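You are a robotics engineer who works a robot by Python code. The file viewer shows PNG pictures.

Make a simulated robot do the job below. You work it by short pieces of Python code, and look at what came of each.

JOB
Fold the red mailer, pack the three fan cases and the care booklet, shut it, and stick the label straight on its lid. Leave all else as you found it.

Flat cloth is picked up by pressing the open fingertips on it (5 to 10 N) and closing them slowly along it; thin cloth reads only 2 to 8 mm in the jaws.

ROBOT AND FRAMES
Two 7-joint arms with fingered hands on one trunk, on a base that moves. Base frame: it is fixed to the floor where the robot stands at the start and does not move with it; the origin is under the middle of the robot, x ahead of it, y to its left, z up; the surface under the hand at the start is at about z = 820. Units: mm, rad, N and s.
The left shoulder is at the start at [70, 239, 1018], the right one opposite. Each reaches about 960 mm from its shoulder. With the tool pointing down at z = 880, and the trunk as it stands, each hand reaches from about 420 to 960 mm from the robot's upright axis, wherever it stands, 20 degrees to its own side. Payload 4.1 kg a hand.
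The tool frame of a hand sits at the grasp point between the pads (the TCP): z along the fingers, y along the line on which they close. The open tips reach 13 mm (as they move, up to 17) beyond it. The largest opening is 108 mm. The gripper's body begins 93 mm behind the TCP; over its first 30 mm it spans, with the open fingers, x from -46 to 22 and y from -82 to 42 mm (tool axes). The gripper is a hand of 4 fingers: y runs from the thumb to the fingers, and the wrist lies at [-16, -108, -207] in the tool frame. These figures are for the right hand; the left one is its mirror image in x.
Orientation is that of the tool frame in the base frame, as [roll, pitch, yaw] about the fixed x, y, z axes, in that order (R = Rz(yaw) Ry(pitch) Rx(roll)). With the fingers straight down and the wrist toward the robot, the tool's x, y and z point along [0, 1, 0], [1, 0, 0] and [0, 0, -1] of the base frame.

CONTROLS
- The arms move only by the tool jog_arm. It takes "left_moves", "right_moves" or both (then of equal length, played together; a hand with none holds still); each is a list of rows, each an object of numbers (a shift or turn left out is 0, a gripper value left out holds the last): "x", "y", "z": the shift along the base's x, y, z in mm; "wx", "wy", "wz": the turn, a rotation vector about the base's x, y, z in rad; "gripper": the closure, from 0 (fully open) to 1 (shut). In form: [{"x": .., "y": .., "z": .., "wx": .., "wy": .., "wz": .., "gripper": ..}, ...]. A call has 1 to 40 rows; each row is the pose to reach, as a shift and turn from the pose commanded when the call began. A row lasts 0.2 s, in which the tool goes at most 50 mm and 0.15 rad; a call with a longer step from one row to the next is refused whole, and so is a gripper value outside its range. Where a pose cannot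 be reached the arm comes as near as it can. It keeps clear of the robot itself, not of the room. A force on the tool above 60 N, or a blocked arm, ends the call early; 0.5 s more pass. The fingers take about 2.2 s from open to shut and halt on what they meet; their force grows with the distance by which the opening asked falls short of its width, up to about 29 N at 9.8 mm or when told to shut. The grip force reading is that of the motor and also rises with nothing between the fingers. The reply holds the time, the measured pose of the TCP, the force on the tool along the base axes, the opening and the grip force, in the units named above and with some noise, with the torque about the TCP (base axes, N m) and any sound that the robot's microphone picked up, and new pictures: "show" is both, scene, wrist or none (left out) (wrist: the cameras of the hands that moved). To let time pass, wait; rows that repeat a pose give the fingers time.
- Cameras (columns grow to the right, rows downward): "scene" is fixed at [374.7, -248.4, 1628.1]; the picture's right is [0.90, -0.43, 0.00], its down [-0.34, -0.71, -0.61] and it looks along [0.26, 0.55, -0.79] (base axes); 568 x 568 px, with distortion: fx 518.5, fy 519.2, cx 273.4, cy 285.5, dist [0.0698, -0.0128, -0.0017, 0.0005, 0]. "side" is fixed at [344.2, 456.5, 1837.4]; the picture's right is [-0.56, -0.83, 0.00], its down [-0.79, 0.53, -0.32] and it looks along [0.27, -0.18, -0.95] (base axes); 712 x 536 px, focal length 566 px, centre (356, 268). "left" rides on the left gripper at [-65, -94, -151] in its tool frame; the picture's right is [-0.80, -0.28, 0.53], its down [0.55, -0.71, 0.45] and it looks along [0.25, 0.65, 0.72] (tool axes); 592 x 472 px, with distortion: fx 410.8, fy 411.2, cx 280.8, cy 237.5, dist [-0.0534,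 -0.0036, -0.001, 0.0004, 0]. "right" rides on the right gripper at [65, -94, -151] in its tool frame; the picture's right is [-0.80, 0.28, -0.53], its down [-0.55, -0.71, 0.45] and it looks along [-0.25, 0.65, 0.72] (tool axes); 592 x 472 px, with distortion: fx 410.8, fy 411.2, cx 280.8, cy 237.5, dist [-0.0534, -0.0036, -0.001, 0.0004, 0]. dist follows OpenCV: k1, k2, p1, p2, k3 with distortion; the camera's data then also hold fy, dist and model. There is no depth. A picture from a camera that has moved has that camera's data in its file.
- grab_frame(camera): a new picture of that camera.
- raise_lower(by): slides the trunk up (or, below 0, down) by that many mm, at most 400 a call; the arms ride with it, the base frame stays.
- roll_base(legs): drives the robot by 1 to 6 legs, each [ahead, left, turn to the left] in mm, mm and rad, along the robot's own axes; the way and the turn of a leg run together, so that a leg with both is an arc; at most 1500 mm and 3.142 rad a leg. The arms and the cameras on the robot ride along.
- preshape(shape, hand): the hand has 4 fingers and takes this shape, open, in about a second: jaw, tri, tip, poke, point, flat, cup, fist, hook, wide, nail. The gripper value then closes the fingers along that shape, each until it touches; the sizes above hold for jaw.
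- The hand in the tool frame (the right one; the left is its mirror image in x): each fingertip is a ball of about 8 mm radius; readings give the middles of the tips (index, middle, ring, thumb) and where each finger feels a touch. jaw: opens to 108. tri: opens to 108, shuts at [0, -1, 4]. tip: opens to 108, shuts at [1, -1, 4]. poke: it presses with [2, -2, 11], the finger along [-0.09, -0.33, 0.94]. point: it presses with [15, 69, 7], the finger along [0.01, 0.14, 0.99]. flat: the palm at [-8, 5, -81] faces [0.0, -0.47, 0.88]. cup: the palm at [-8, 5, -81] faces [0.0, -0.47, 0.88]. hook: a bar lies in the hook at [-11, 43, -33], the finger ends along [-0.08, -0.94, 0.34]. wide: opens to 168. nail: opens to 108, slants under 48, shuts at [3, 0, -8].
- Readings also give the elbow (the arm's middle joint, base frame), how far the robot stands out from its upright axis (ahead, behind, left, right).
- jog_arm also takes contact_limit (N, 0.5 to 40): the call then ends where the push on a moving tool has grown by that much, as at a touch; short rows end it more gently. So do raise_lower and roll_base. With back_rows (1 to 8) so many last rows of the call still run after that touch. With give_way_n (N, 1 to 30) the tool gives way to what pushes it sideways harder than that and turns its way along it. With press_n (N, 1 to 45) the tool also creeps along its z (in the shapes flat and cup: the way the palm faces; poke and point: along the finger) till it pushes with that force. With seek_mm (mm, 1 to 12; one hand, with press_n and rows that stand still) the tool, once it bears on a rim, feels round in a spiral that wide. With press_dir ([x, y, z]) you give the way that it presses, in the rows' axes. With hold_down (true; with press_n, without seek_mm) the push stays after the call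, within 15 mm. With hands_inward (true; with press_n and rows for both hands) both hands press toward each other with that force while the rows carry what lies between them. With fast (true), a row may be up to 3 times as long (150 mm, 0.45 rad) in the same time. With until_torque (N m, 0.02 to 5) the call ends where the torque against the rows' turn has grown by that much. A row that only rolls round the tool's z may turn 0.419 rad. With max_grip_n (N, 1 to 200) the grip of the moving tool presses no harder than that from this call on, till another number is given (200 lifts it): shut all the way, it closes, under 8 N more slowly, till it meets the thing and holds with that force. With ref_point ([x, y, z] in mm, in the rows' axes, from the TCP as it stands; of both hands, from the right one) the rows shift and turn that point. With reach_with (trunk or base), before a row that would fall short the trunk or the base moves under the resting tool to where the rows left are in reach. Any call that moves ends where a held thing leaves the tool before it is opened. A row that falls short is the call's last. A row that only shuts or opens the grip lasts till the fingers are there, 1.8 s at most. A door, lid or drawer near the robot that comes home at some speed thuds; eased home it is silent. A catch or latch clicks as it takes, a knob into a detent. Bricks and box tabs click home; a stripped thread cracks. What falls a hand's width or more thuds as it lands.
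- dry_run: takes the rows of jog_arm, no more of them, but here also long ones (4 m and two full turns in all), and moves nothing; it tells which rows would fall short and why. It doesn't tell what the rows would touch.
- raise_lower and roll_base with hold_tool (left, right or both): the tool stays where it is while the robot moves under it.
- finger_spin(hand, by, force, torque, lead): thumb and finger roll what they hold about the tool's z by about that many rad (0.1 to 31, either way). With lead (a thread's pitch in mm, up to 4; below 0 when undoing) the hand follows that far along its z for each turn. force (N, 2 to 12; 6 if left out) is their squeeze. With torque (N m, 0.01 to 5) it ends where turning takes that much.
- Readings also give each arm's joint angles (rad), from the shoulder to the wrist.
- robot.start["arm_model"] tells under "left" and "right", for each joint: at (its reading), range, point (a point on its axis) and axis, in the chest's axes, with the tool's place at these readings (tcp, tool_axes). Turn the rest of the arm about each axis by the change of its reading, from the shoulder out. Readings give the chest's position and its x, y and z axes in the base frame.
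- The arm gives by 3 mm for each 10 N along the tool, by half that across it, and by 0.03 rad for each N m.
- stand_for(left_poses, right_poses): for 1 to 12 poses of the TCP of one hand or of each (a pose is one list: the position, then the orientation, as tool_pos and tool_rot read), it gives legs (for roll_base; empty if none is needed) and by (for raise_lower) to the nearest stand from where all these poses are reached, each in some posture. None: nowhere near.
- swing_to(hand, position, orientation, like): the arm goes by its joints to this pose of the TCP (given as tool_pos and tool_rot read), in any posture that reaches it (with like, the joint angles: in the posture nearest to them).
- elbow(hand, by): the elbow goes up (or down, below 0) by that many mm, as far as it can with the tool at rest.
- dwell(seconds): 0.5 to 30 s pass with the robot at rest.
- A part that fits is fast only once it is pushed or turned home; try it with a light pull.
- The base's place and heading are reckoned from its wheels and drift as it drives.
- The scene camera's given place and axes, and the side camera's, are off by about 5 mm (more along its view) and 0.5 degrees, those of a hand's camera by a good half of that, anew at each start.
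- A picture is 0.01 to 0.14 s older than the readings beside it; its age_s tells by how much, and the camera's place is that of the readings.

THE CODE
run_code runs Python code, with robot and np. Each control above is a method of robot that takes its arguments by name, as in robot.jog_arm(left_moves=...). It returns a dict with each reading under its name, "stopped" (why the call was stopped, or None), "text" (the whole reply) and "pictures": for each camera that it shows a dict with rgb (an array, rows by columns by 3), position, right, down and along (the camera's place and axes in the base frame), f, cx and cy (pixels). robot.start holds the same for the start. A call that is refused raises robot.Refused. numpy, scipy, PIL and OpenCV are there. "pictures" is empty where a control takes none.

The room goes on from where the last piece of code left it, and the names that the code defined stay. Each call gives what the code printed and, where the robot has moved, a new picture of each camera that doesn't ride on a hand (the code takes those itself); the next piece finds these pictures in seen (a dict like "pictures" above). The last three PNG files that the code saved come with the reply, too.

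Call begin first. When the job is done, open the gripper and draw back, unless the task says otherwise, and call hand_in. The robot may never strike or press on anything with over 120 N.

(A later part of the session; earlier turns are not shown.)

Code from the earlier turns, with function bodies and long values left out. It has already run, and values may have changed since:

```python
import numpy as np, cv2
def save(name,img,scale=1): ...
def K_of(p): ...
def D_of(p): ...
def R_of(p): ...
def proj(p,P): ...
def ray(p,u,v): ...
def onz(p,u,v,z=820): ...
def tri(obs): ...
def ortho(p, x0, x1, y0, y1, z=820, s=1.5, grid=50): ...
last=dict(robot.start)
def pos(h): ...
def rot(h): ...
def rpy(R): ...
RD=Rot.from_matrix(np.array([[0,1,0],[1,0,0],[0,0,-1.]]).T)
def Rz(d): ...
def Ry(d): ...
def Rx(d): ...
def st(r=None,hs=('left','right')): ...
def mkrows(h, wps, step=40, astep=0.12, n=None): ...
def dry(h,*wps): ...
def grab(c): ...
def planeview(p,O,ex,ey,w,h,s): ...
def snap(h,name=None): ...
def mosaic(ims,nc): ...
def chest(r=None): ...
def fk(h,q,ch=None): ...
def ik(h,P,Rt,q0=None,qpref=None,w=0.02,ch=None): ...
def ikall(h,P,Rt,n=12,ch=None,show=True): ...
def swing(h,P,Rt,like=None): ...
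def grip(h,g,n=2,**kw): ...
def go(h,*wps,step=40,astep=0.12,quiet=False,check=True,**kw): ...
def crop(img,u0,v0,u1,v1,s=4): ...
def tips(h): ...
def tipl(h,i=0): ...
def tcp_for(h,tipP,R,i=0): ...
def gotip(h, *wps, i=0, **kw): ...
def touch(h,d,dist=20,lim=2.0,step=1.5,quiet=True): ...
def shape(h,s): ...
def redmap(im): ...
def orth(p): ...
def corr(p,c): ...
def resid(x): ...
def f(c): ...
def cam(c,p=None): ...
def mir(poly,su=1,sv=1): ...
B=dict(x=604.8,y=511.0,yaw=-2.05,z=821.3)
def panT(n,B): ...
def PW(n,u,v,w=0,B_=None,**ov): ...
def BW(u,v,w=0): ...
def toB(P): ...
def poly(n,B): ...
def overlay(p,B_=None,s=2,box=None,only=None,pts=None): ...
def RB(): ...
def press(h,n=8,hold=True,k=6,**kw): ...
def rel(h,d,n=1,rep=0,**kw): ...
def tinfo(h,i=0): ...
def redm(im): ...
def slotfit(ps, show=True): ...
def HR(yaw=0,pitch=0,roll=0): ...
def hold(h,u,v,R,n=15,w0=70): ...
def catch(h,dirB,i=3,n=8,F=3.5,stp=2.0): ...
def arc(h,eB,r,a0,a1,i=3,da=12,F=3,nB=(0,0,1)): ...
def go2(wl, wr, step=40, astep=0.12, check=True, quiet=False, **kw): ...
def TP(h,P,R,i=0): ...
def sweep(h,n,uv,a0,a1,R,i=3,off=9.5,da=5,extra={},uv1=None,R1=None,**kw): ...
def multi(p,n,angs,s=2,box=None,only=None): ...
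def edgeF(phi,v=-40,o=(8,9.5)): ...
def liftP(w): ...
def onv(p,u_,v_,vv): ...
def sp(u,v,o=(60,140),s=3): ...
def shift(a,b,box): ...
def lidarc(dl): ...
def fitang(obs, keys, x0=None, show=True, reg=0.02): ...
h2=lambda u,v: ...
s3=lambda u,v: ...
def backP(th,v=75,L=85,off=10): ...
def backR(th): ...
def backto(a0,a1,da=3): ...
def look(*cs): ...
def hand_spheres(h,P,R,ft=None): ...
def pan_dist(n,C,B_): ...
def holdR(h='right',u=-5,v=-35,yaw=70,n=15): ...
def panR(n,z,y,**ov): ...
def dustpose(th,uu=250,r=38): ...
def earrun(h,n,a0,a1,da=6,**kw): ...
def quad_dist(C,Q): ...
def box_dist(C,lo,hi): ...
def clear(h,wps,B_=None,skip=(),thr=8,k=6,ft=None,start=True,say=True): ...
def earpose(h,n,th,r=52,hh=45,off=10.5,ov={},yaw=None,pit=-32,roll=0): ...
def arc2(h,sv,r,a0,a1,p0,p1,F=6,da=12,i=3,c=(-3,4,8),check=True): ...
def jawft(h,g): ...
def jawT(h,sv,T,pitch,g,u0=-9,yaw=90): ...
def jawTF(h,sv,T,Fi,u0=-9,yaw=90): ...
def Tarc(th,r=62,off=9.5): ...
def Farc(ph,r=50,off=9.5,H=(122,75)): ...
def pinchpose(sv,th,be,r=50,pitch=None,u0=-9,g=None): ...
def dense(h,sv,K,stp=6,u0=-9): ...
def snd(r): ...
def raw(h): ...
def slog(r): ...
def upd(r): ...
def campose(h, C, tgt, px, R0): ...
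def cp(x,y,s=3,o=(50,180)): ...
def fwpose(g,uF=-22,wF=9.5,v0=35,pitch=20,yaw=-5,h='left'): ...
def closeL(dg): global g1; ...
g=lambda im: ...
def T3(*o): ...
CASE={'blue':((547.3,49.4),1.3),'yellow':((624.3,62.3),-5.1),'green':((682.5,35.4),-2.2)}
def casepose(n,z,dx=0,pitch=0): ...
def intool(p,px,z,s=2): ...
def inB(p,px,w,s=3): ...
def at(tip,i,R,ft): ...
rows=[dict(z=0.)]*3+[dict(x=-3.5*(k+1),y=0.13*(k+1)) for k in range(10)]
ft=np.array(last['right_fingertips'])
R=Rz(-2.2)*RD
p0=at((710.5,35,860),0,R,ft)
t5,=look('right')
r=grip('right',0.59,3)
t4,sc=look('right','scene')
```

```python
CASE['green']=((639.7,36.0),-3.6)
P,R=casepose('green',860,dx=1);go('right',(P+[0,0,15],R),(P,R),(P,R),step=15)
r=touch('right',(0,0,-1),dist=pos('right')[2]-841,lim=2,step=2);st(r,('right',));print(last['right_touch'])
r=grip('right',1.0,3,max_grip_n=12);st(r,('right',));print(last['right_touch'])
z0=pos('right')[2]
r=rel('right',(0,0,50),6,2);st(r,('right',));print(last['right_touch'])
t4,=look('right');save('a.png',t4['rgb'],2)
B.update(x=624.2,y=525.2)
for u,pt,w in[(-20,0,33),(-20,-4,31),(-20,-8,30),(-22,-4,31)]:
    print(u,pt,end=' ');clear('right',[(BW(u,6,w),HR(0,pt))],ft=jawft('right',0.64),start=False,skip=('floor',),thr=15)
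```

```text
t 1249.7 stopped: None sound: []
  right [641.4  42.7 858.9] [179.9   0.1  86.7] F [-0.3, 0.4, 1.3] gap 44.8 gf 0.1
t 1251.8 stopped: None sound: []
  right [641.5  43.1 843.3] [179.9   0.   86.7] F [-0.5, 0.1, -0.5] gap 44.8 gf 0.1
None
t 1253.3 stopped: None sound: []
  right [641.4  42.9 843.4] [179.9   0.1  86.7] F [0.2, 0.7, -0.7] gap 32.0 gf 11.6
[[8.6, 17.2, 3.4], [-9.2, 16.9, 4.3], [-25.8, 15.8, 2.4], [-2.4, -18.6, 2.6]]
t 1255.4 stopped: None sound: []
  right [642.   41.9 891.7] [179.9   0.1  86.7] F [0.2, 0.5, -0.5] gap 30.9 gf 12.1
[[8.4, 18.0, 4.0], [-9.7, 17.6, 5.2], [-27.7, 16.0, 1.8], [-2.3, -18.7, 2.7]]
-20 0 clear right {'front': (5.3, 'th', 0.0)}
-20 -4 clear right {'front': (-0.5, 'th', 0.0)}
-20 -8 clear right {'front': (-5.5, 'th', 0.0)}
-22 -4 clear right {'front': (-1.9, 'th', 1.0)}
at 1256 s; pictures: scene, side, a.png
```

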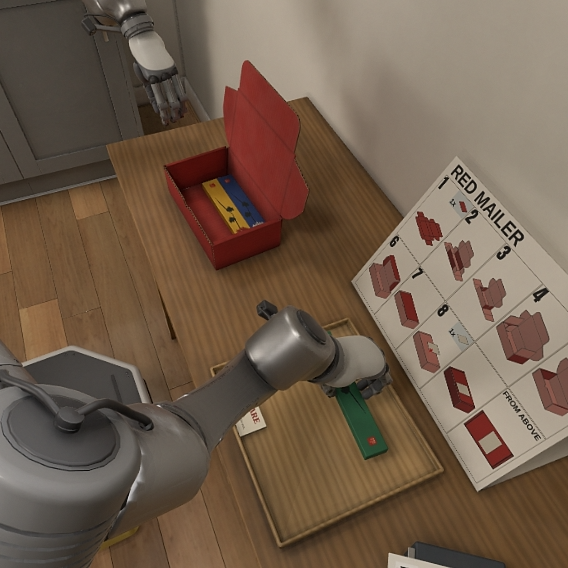

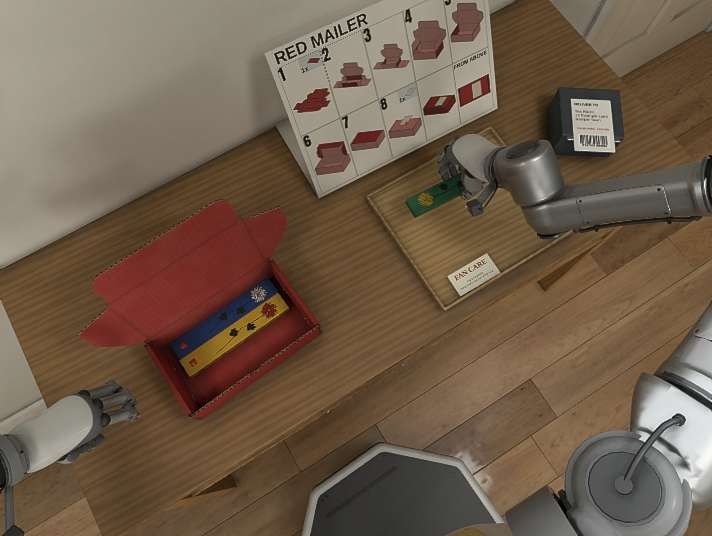

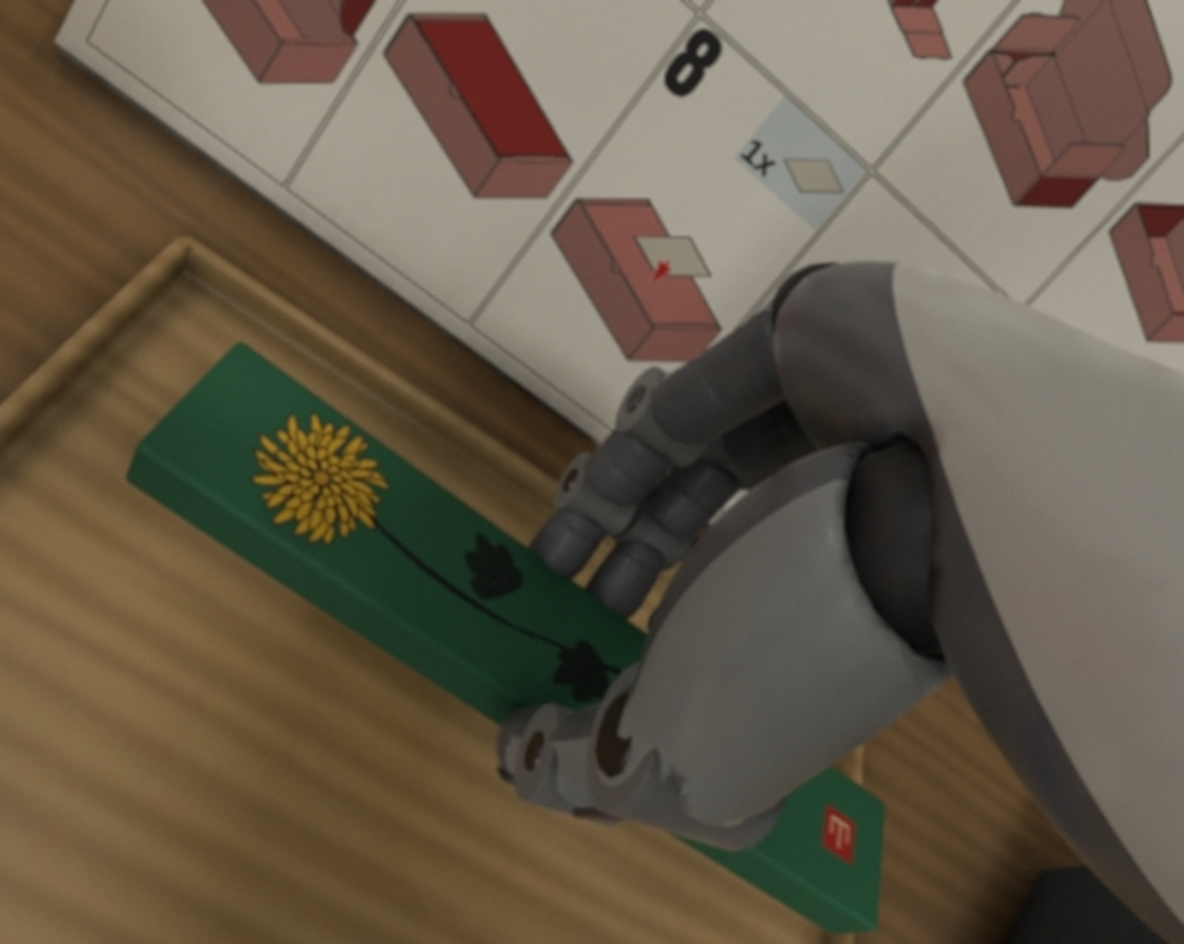

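```python
rel('right',(0,0,-40),5,0)
r=touch('right',(0,0,-1),dist=12,lim=1.5,step=1.5);st(r,('right',))
grip('right',0.6,3)
r=touch('right',(0,0,-1),dist=pos('right')[2]-839.5,lim=2,step=1);st(r,('right',))
r=grip('right',1.0,3,max_grip_n=12);st(r,('right',));print(last['right_touch'])
z0=pos('right')[2]
r=rel('right',(0,0,50),6,2);st(r,('right',));print(last['right_touch'])
t4,=look('right');st(None,('right',));save('a.png',t4['rgb'],2)
```

```text
t 1259.8 stopped: stopped in row 8 (right hand): the force on the tool changed by as much as was asked; the commanded pose now lies on the row's line, as far along as the tool got sound: []
  right [641.   43.2 843.8] [179.9   0.1  86.7] F [0.6, 0.0, 0.5] gap 31.7 gf 12.2
t 1262.6 stopped: None sound: []
  right [641.8  42.1 838.4] [179.9   0.1  86.7] F [0.5, 0.0, -0.1] gap 42.9 gf 0.1
t 1263.7 stopped: None sound: []
  right [641.5  42.3 838.6] [179.9   0.1  86.7] F [0.0, 0.2, 0.1] gap 33.1 gf 11.9
[[9.5, 18.5, 4.1], [-9.0, 17.2, 3.5], [-26.6, 16.5, 0.5], [-2.0, -19.2, 2.6]]
t 1265.8 stopped: None sound: []
  right [641.3  41.8 888. ] [179.9   0.1  86.7] F [0.4, -0.4, -0.9] gap 31.5 gf 12.5
[[9.1, 16.9, 4.4], [-10.1, 16.3, 4.3], [-28.5, 15.1, 1.2], [-1.9, -19.5, 3.0]]
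t 1266.4 stopped: None sound: []
  right [641.2  41.8 887.9] [179.9   0.1  86.7] F [0.1, 0.4, -0.8] gap 32.2 gf 11.5
at 1266 s; pictures: scene, side, a.png
```

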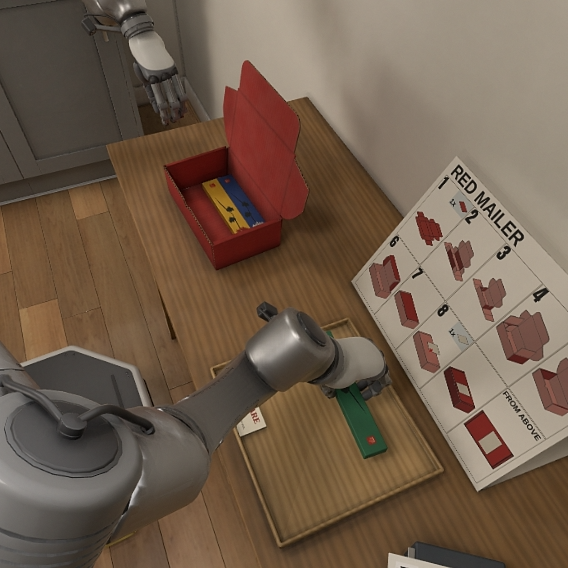

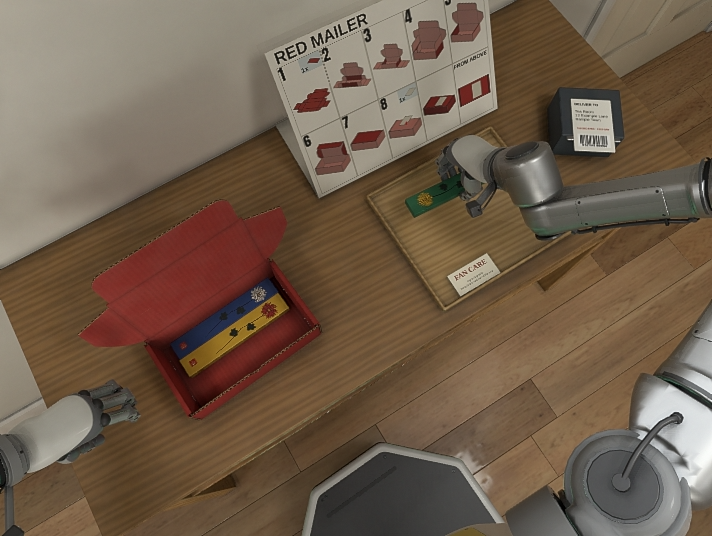

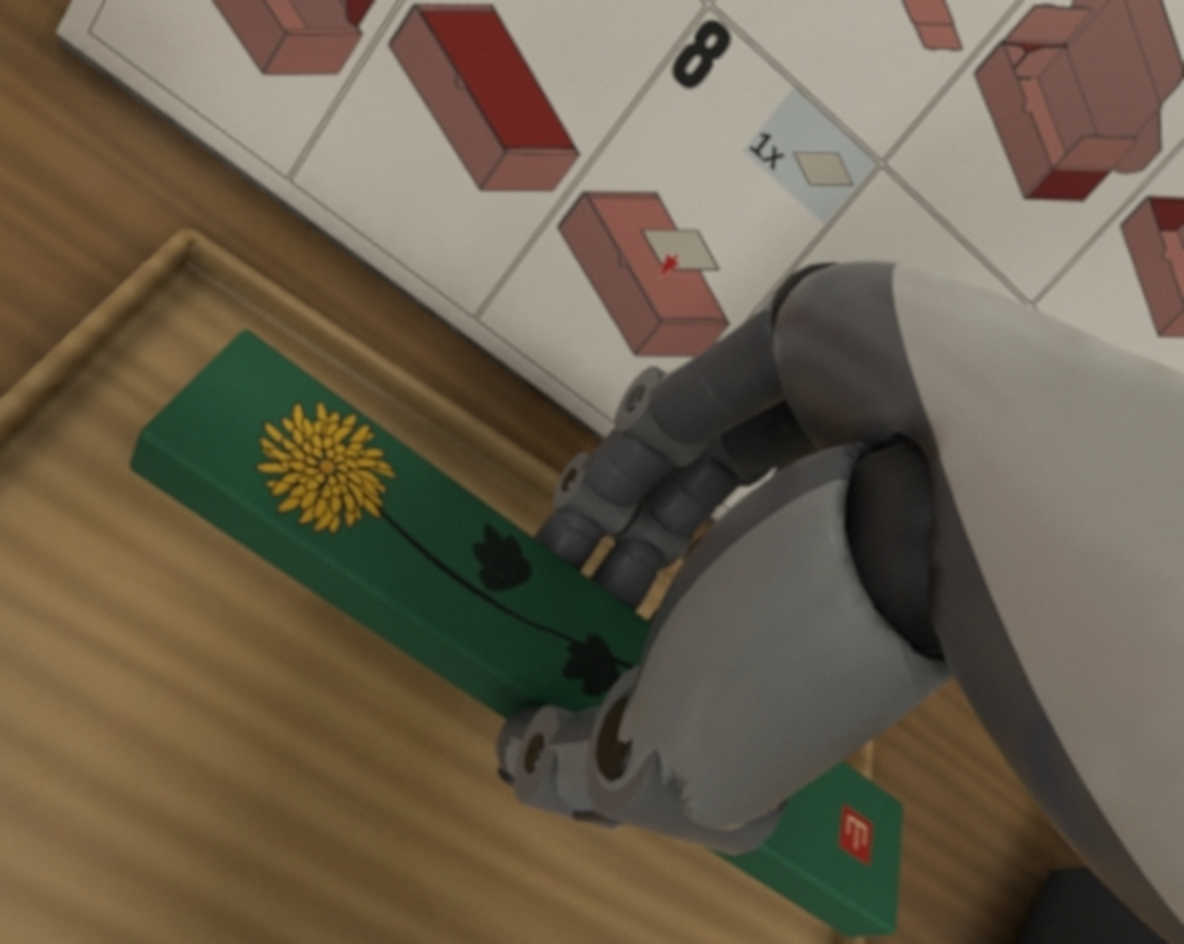

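```python
for px in[(246,330),(140,437),(903,803),(894,930)]: print(intool(t4,px,843+pos('right')[2]-z0))
wp=[((620,60,950),RD),(BW(-30,-250,140),HR()),(BW(-15,6,130),HR(1.4)),(BW(-17,6.5,80),HR(1.4,1)),(BW(-19,6.5,45),HR(1.4,1))]
clear('right',wp,thr=10)
go('right',*wp[:3],step=35,quiet=True);go('right',*wp[3:],wp[-1],step=15)
r=touch('right',(0,0,-1),dist=15,lim=1.3,step=1);st(r,('right',));print(toB(pos('right')).round(1),last['right_touch'])
b1,sd=look('right','side')
save('a.png',g(overlay(b1,s=3)));save('b.png',g(crop(sd['rgb'],130,240,340,435,6)))
```

```text
[95.9 19.7 -4.6]
[ 97.2 -15.3  -4.6]
[-107.1    9.4   -4.2]
[-105.4  -24.1   -4.2]
clear right {}
t 1273.3 stopped: None sound: []
  right [605.8 529.5 865.3] [-179.2    0.    94.1] F [0.0, 0.4, -0.1] gap 31.8 gf 11.7
t 1277.1 stopped: stopped in row 15 (right hand): the force on the tool changed by as much as was asked; the commanded pose now lies on the row's line, as far along as the tool got sound: []
  right [604.7 529.2 851.2] [-179.2    0.    94.1] F [0.5, -0.3, -0.5] gap 31.9 gf 12.3
[-19.3   4.9  29.9] [[10.4, 17.0, 4.8], [-10.8, 16.6, 3.2], [-28.0, 14.6, -1.0], [-2.4, -20.4, 3.3]]
at 1278 s; pictures: scene, side, a.png, b.png
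```

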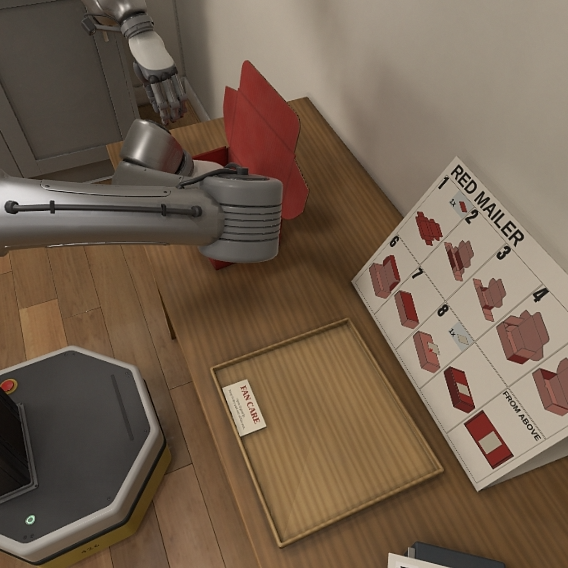

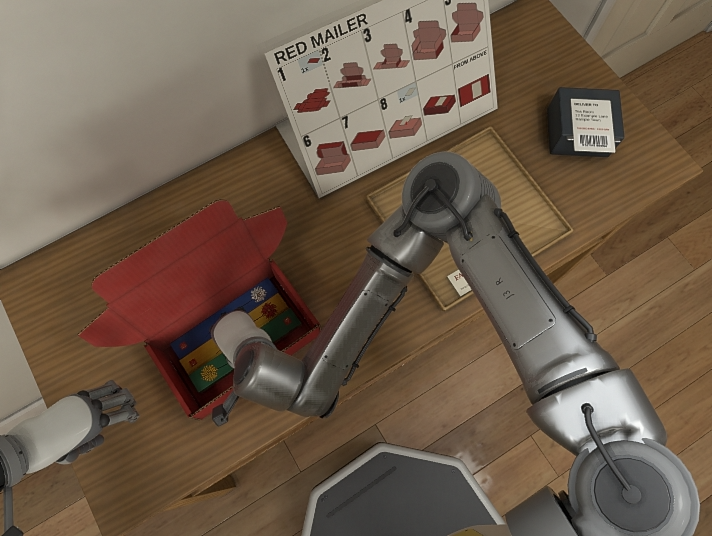

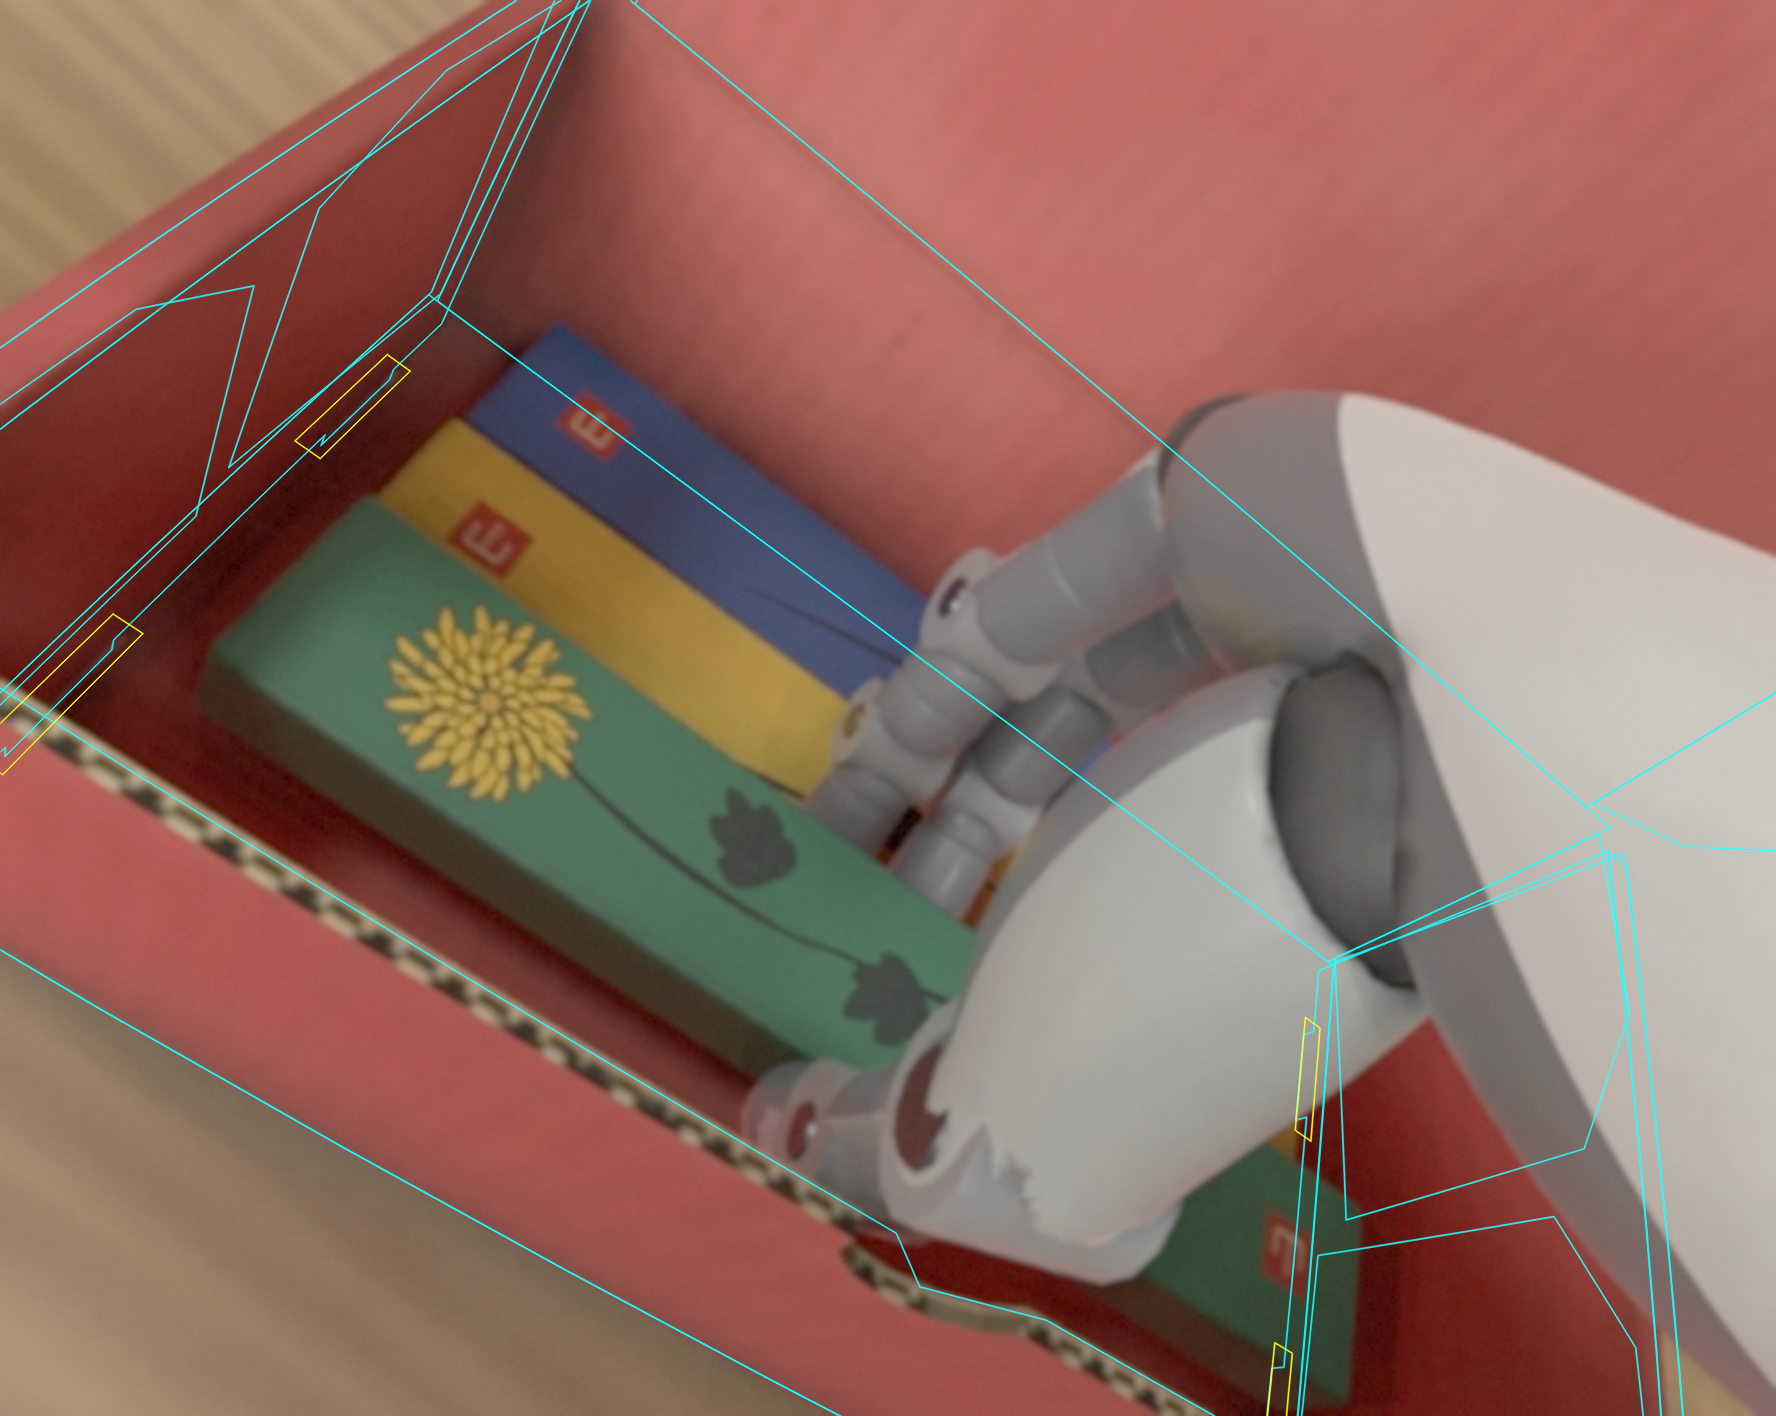

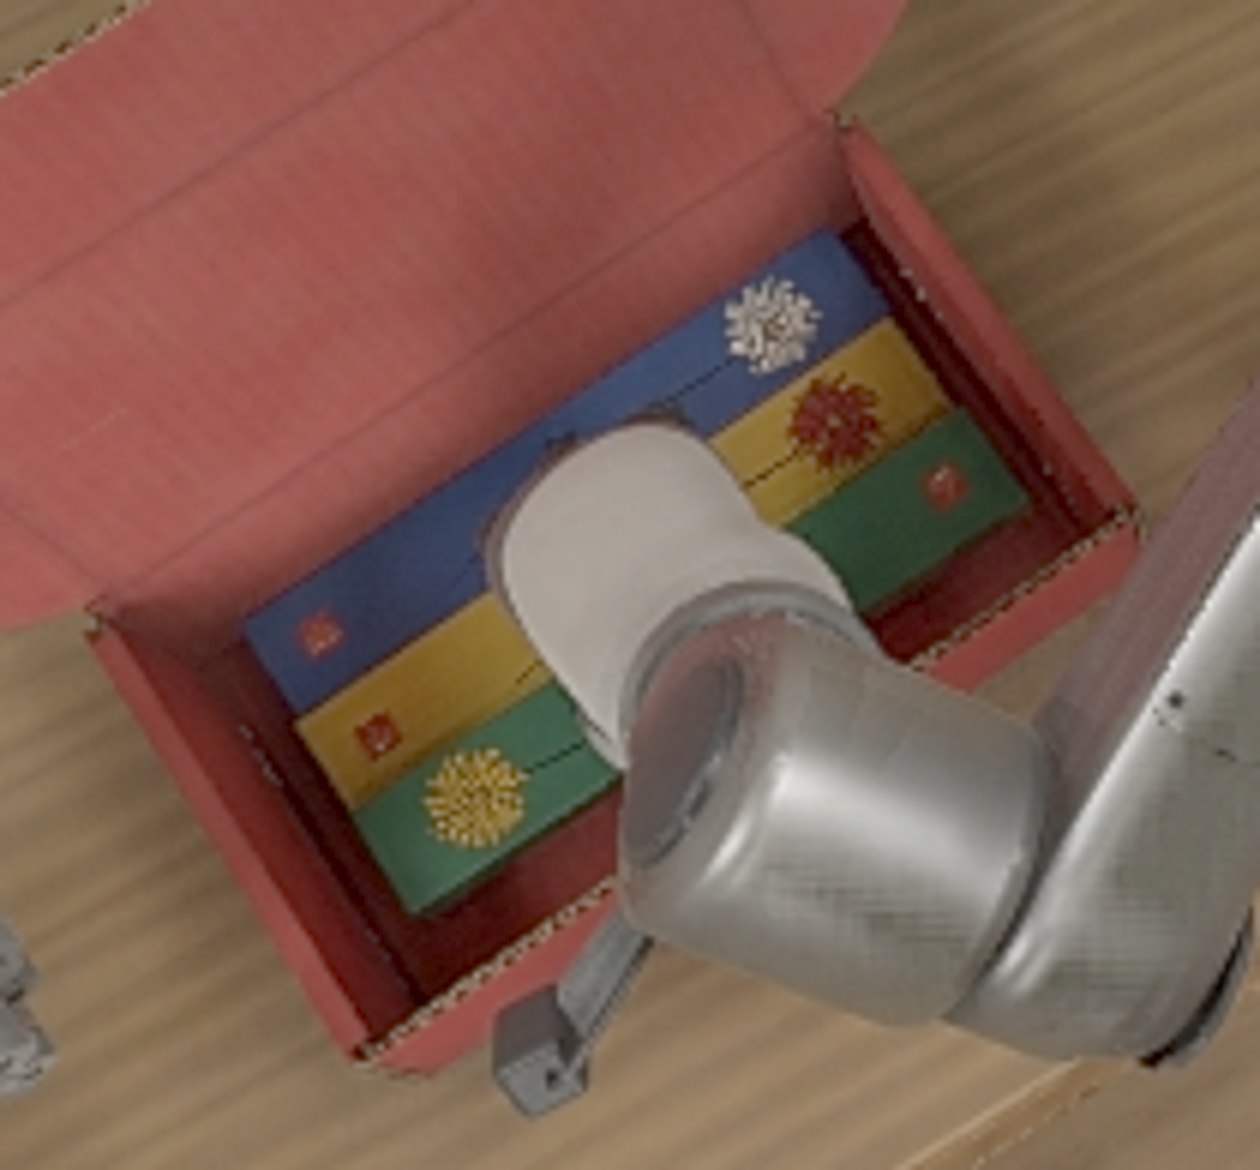

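```python
r=rel('right',(0,0.8,0.5),1,0)
r=grip('right',0.65,4);st(r,('right',))
go('right',(pos('right')+[3,0,12],rot('right')),(BW(0,0,80),HR(0,0)),(BW(0,-40,130),HR(0,10),0.9),step=15)
b1,sd=look('right','side');save('a.png',g(overlay(b1,s=3)))
```

```text
t 1279.8 stopped: None sound: []
  right [604.7 529.2 851.2] [-179.2    0.    94.1] F [0.2, 0.0, -0.8] gap 39.0 gf 0.1
t 1282.1 stopped: None sound: []
  right [625.  486.7 953.2] [-169.5   -0.2   92.8] F [-0.2, 0.0, -0.1] gap 12.2 gf 0.1
at 1283 s; pictures: scene, side, a.png
```

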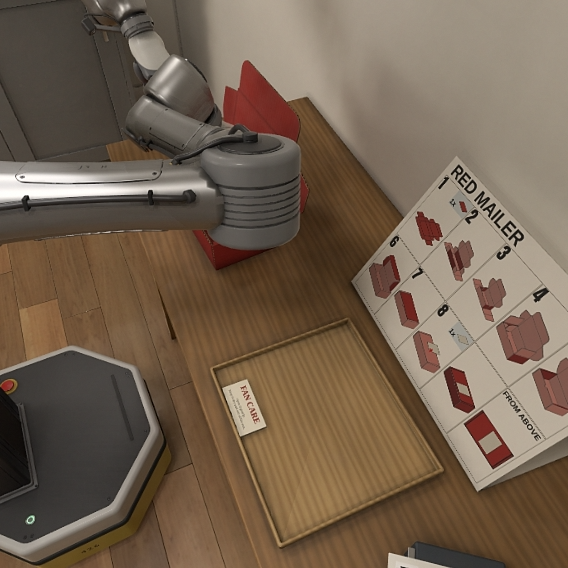

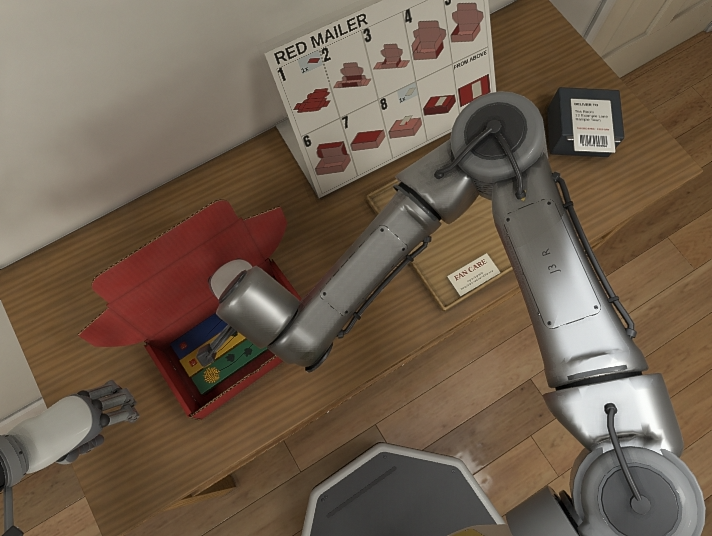

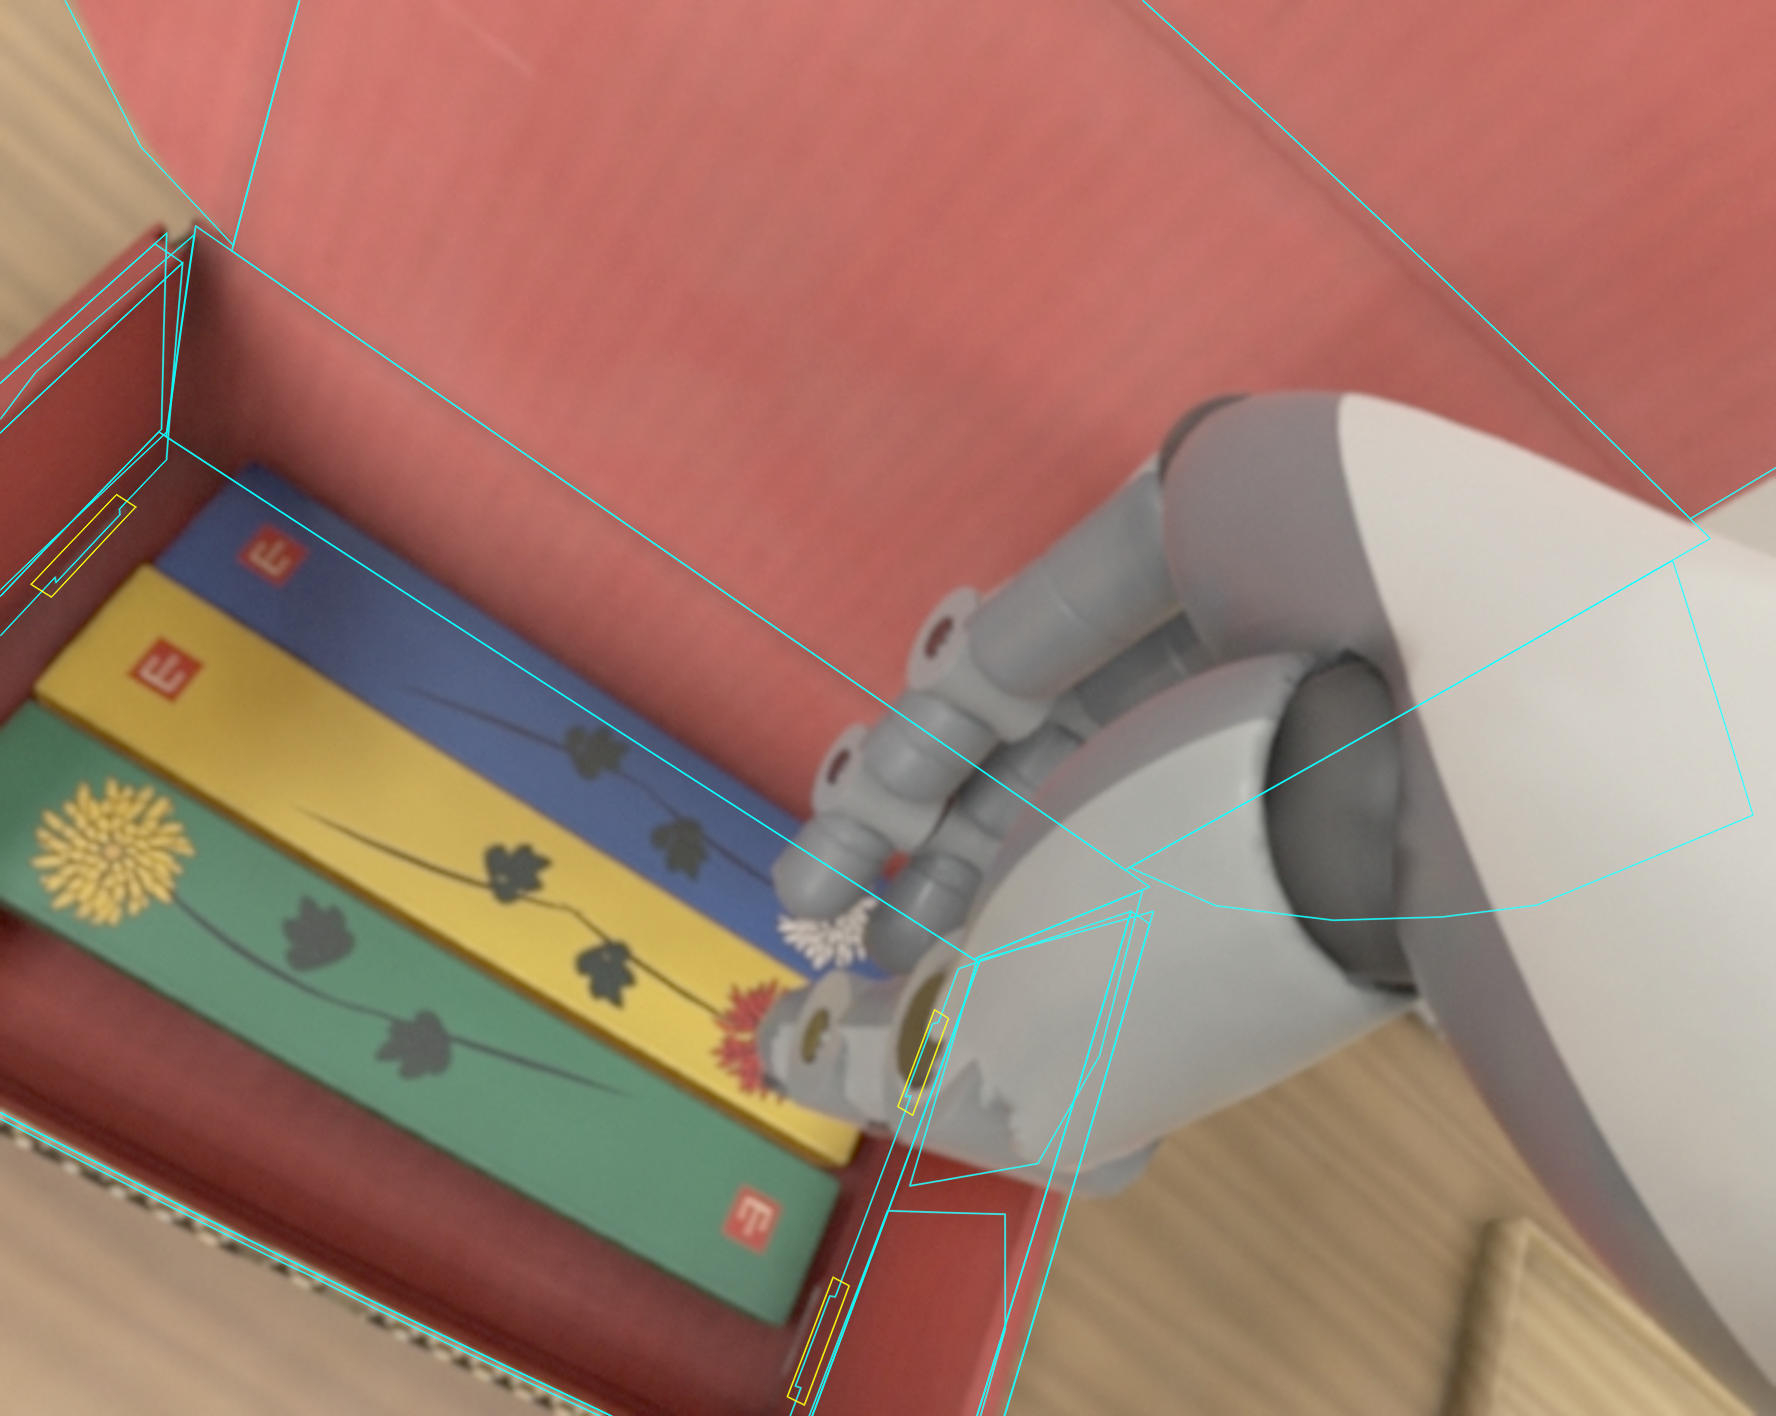

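```python
for n,px,w in[('grRB',(840,1185),19.5),('grRF',(783,1325),19.5),('grF',(0,905),19.5),('grLB',(33,700),19.5)]: print(n,inB(b1,px,w))
Rk=Rz(87)*RD
Pk=np.array([488,97,880.])
wp=[(BW(-40,-220,150),HR(25),0.5),((510,120,950),Rz(70)*RD,0.05),(Pk,Rk,0.05)]
clear('right',wp)
go('right',*wp);r=upd(robot.dwell(seconds=1));print(last['right_fingertips'],last['right_joint angles'],last['right_elbow'])
t4,sc=look('right','scene');st(None,('right',))
save('a.png',t4['rgb'],2);save('b.png',np.hstack([ortho(p,430,560,0,200,z=832.7,s=4.5,grid=10) for p in (t4,sc)]))
```

```text
grRB [  -6.7 -102.9   19.5]
grRF [ -40.2 -102.4   19.5]
grF [-40.   82.6  19.5]
grLB [ -3.2 102.6  19.5]
clear right {}
t 1286.6 stopped: None sound: []
  right [489.8  94.9 878.9] [179.7  -0.2 176.8] F [0.3, -0.3, -0.3] gap 103.2 gf 0.1
[[8.4, 58.9, 4.1], [-9.5, 59.3, 4.3], [-26.7, 59.6, 1.2], [-7.0, -58.8, 2.6]] [1.388, 1.648, -1.965, 2.066, 2.391, -0.628, -1.527] [277.8, -93.9, 1332.7]
t 1288.2 stopped: None sound: []
  right [489.7  94.9 879. ] [179.7  -0.2 176.8] F [0.3, 0.0, 0.2] gap 103.2 gf 0.1
at 1288 s; pictures: scene, side, a.png, b.png
```

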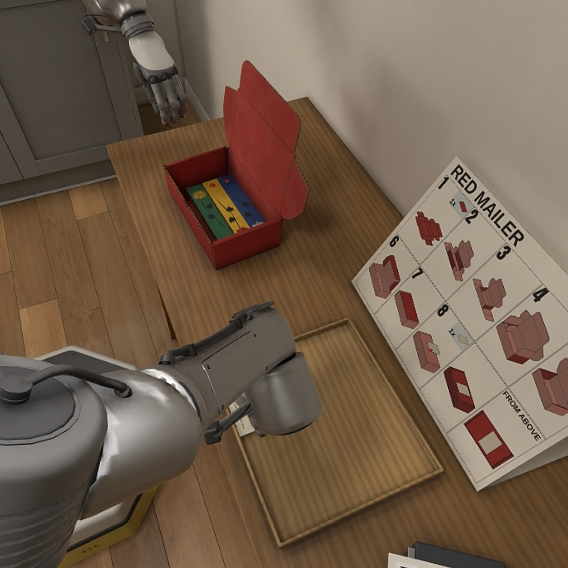

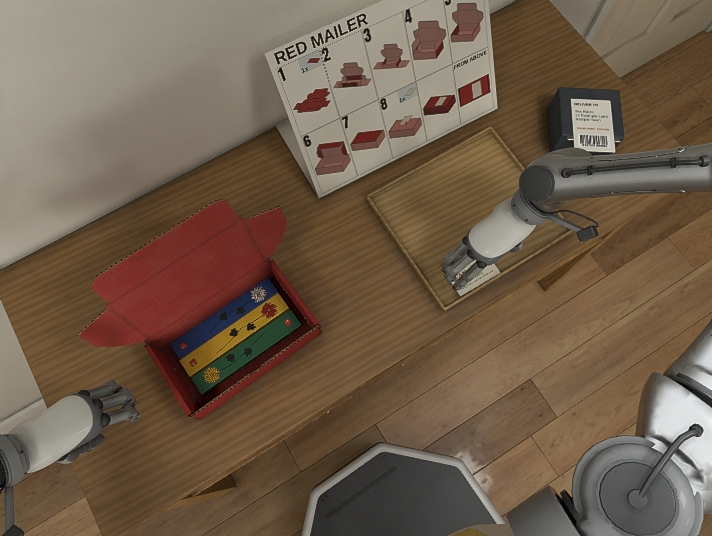

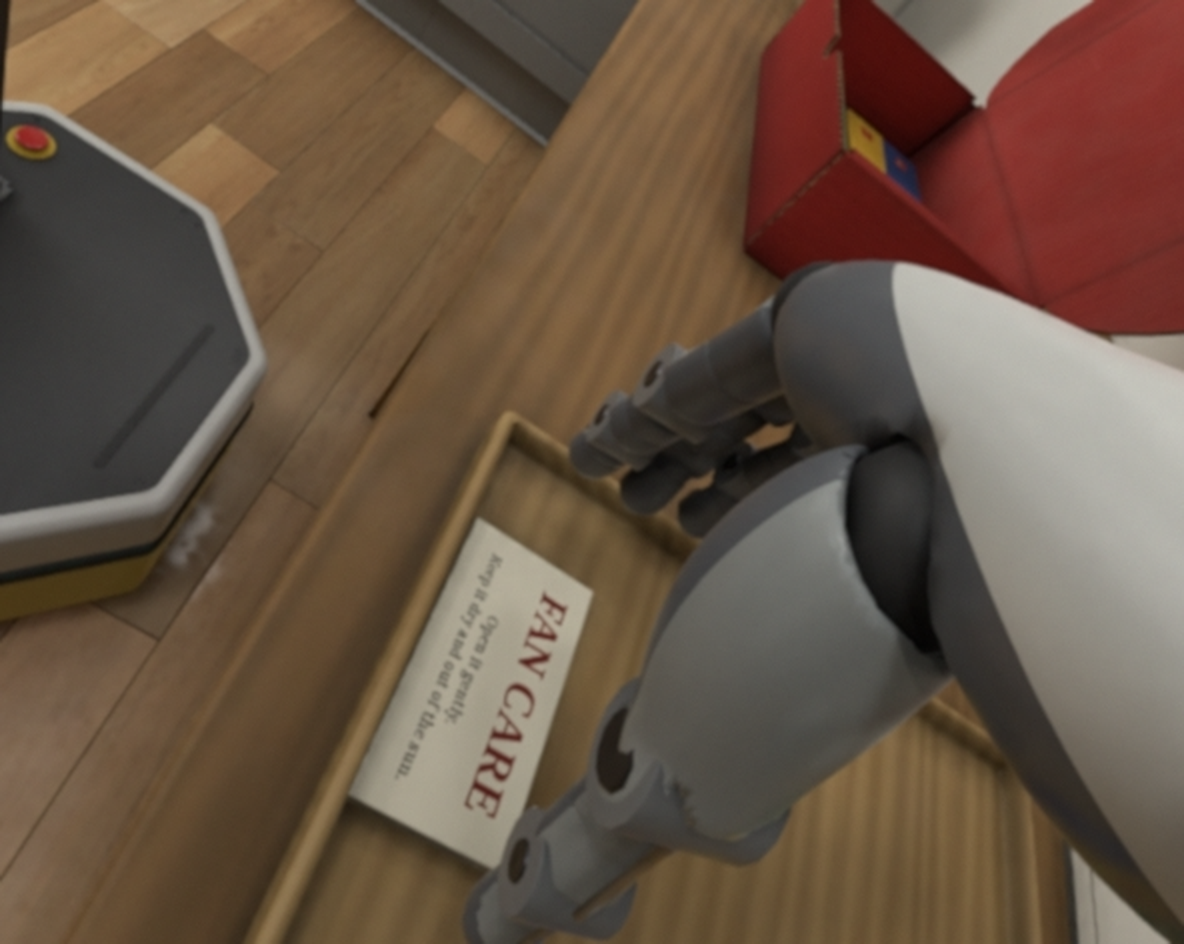

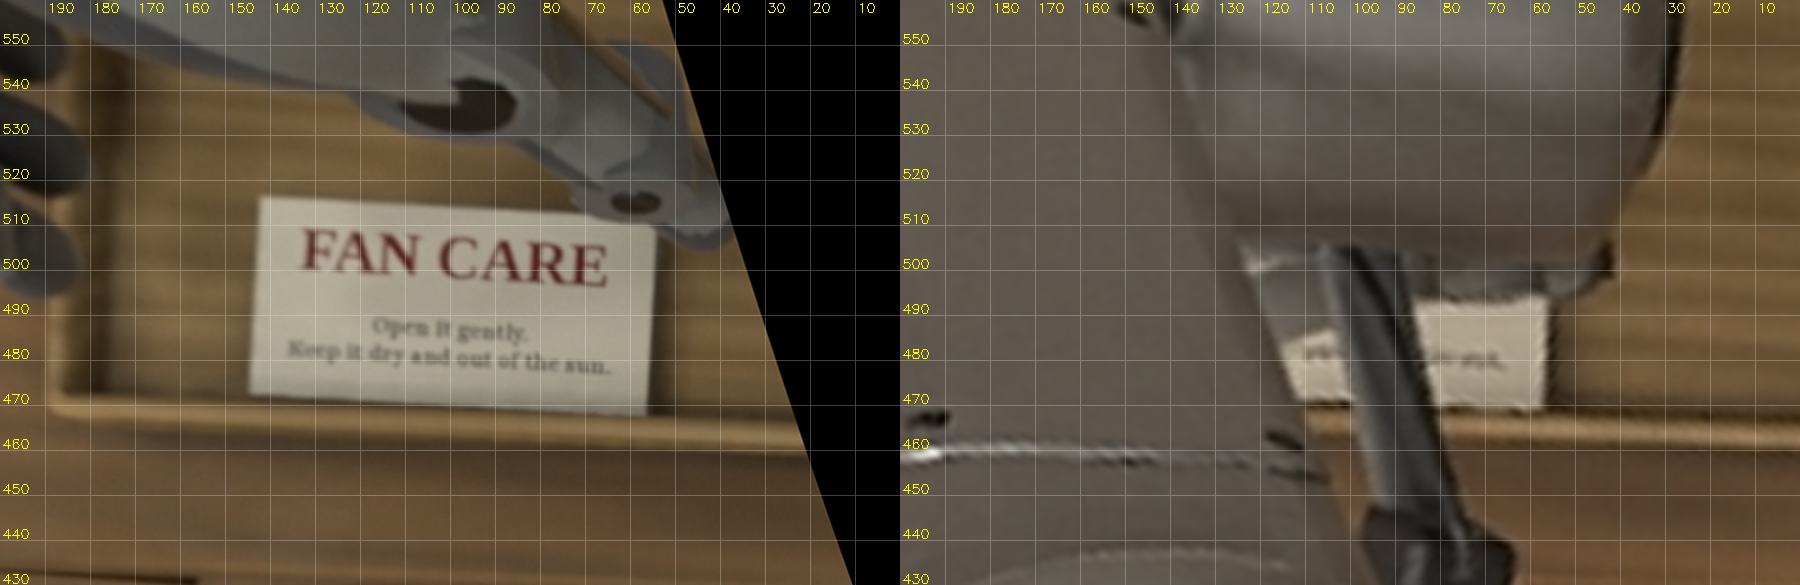

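```python
go('right',((488.5,98,850),Rk),((488.5,98,850),Rk),step=10)
r=touch('right',(0,0,-1),dist=16,lim=1.5,step=1);st(r,('right',));print(last['right_touch'],tips('right').round(1))
t4,=look('right');save('a.png',t4['rgb'],2)
```

```text
t 1289.2 stopped: None sound: []
  right [488.   98.7 849.4] [-179.7   -0.1  177.2] F [0.1, -0.1, -0.6] gap 103.2 gf 0.1
t 1292.6 stopped: stopped in row 14 (right hand): the force on the tool changed by as much as was asked; the commanded pose now lies on the row's line, as far along as the tool got sound: []
  right [487.  100.4 838.4] [-179.8   -0.1  177.2] F [0.0, -0.1, 0.0] gap 103.3 gf 0.2
None [[481.5 159.6 834.1]
 [499.4 159.1 833.9]
 [516.6 158.6 836.9]
 [491.1  41.3 836. ]]
at 1293 s; pictures: scene, side, a.png
```

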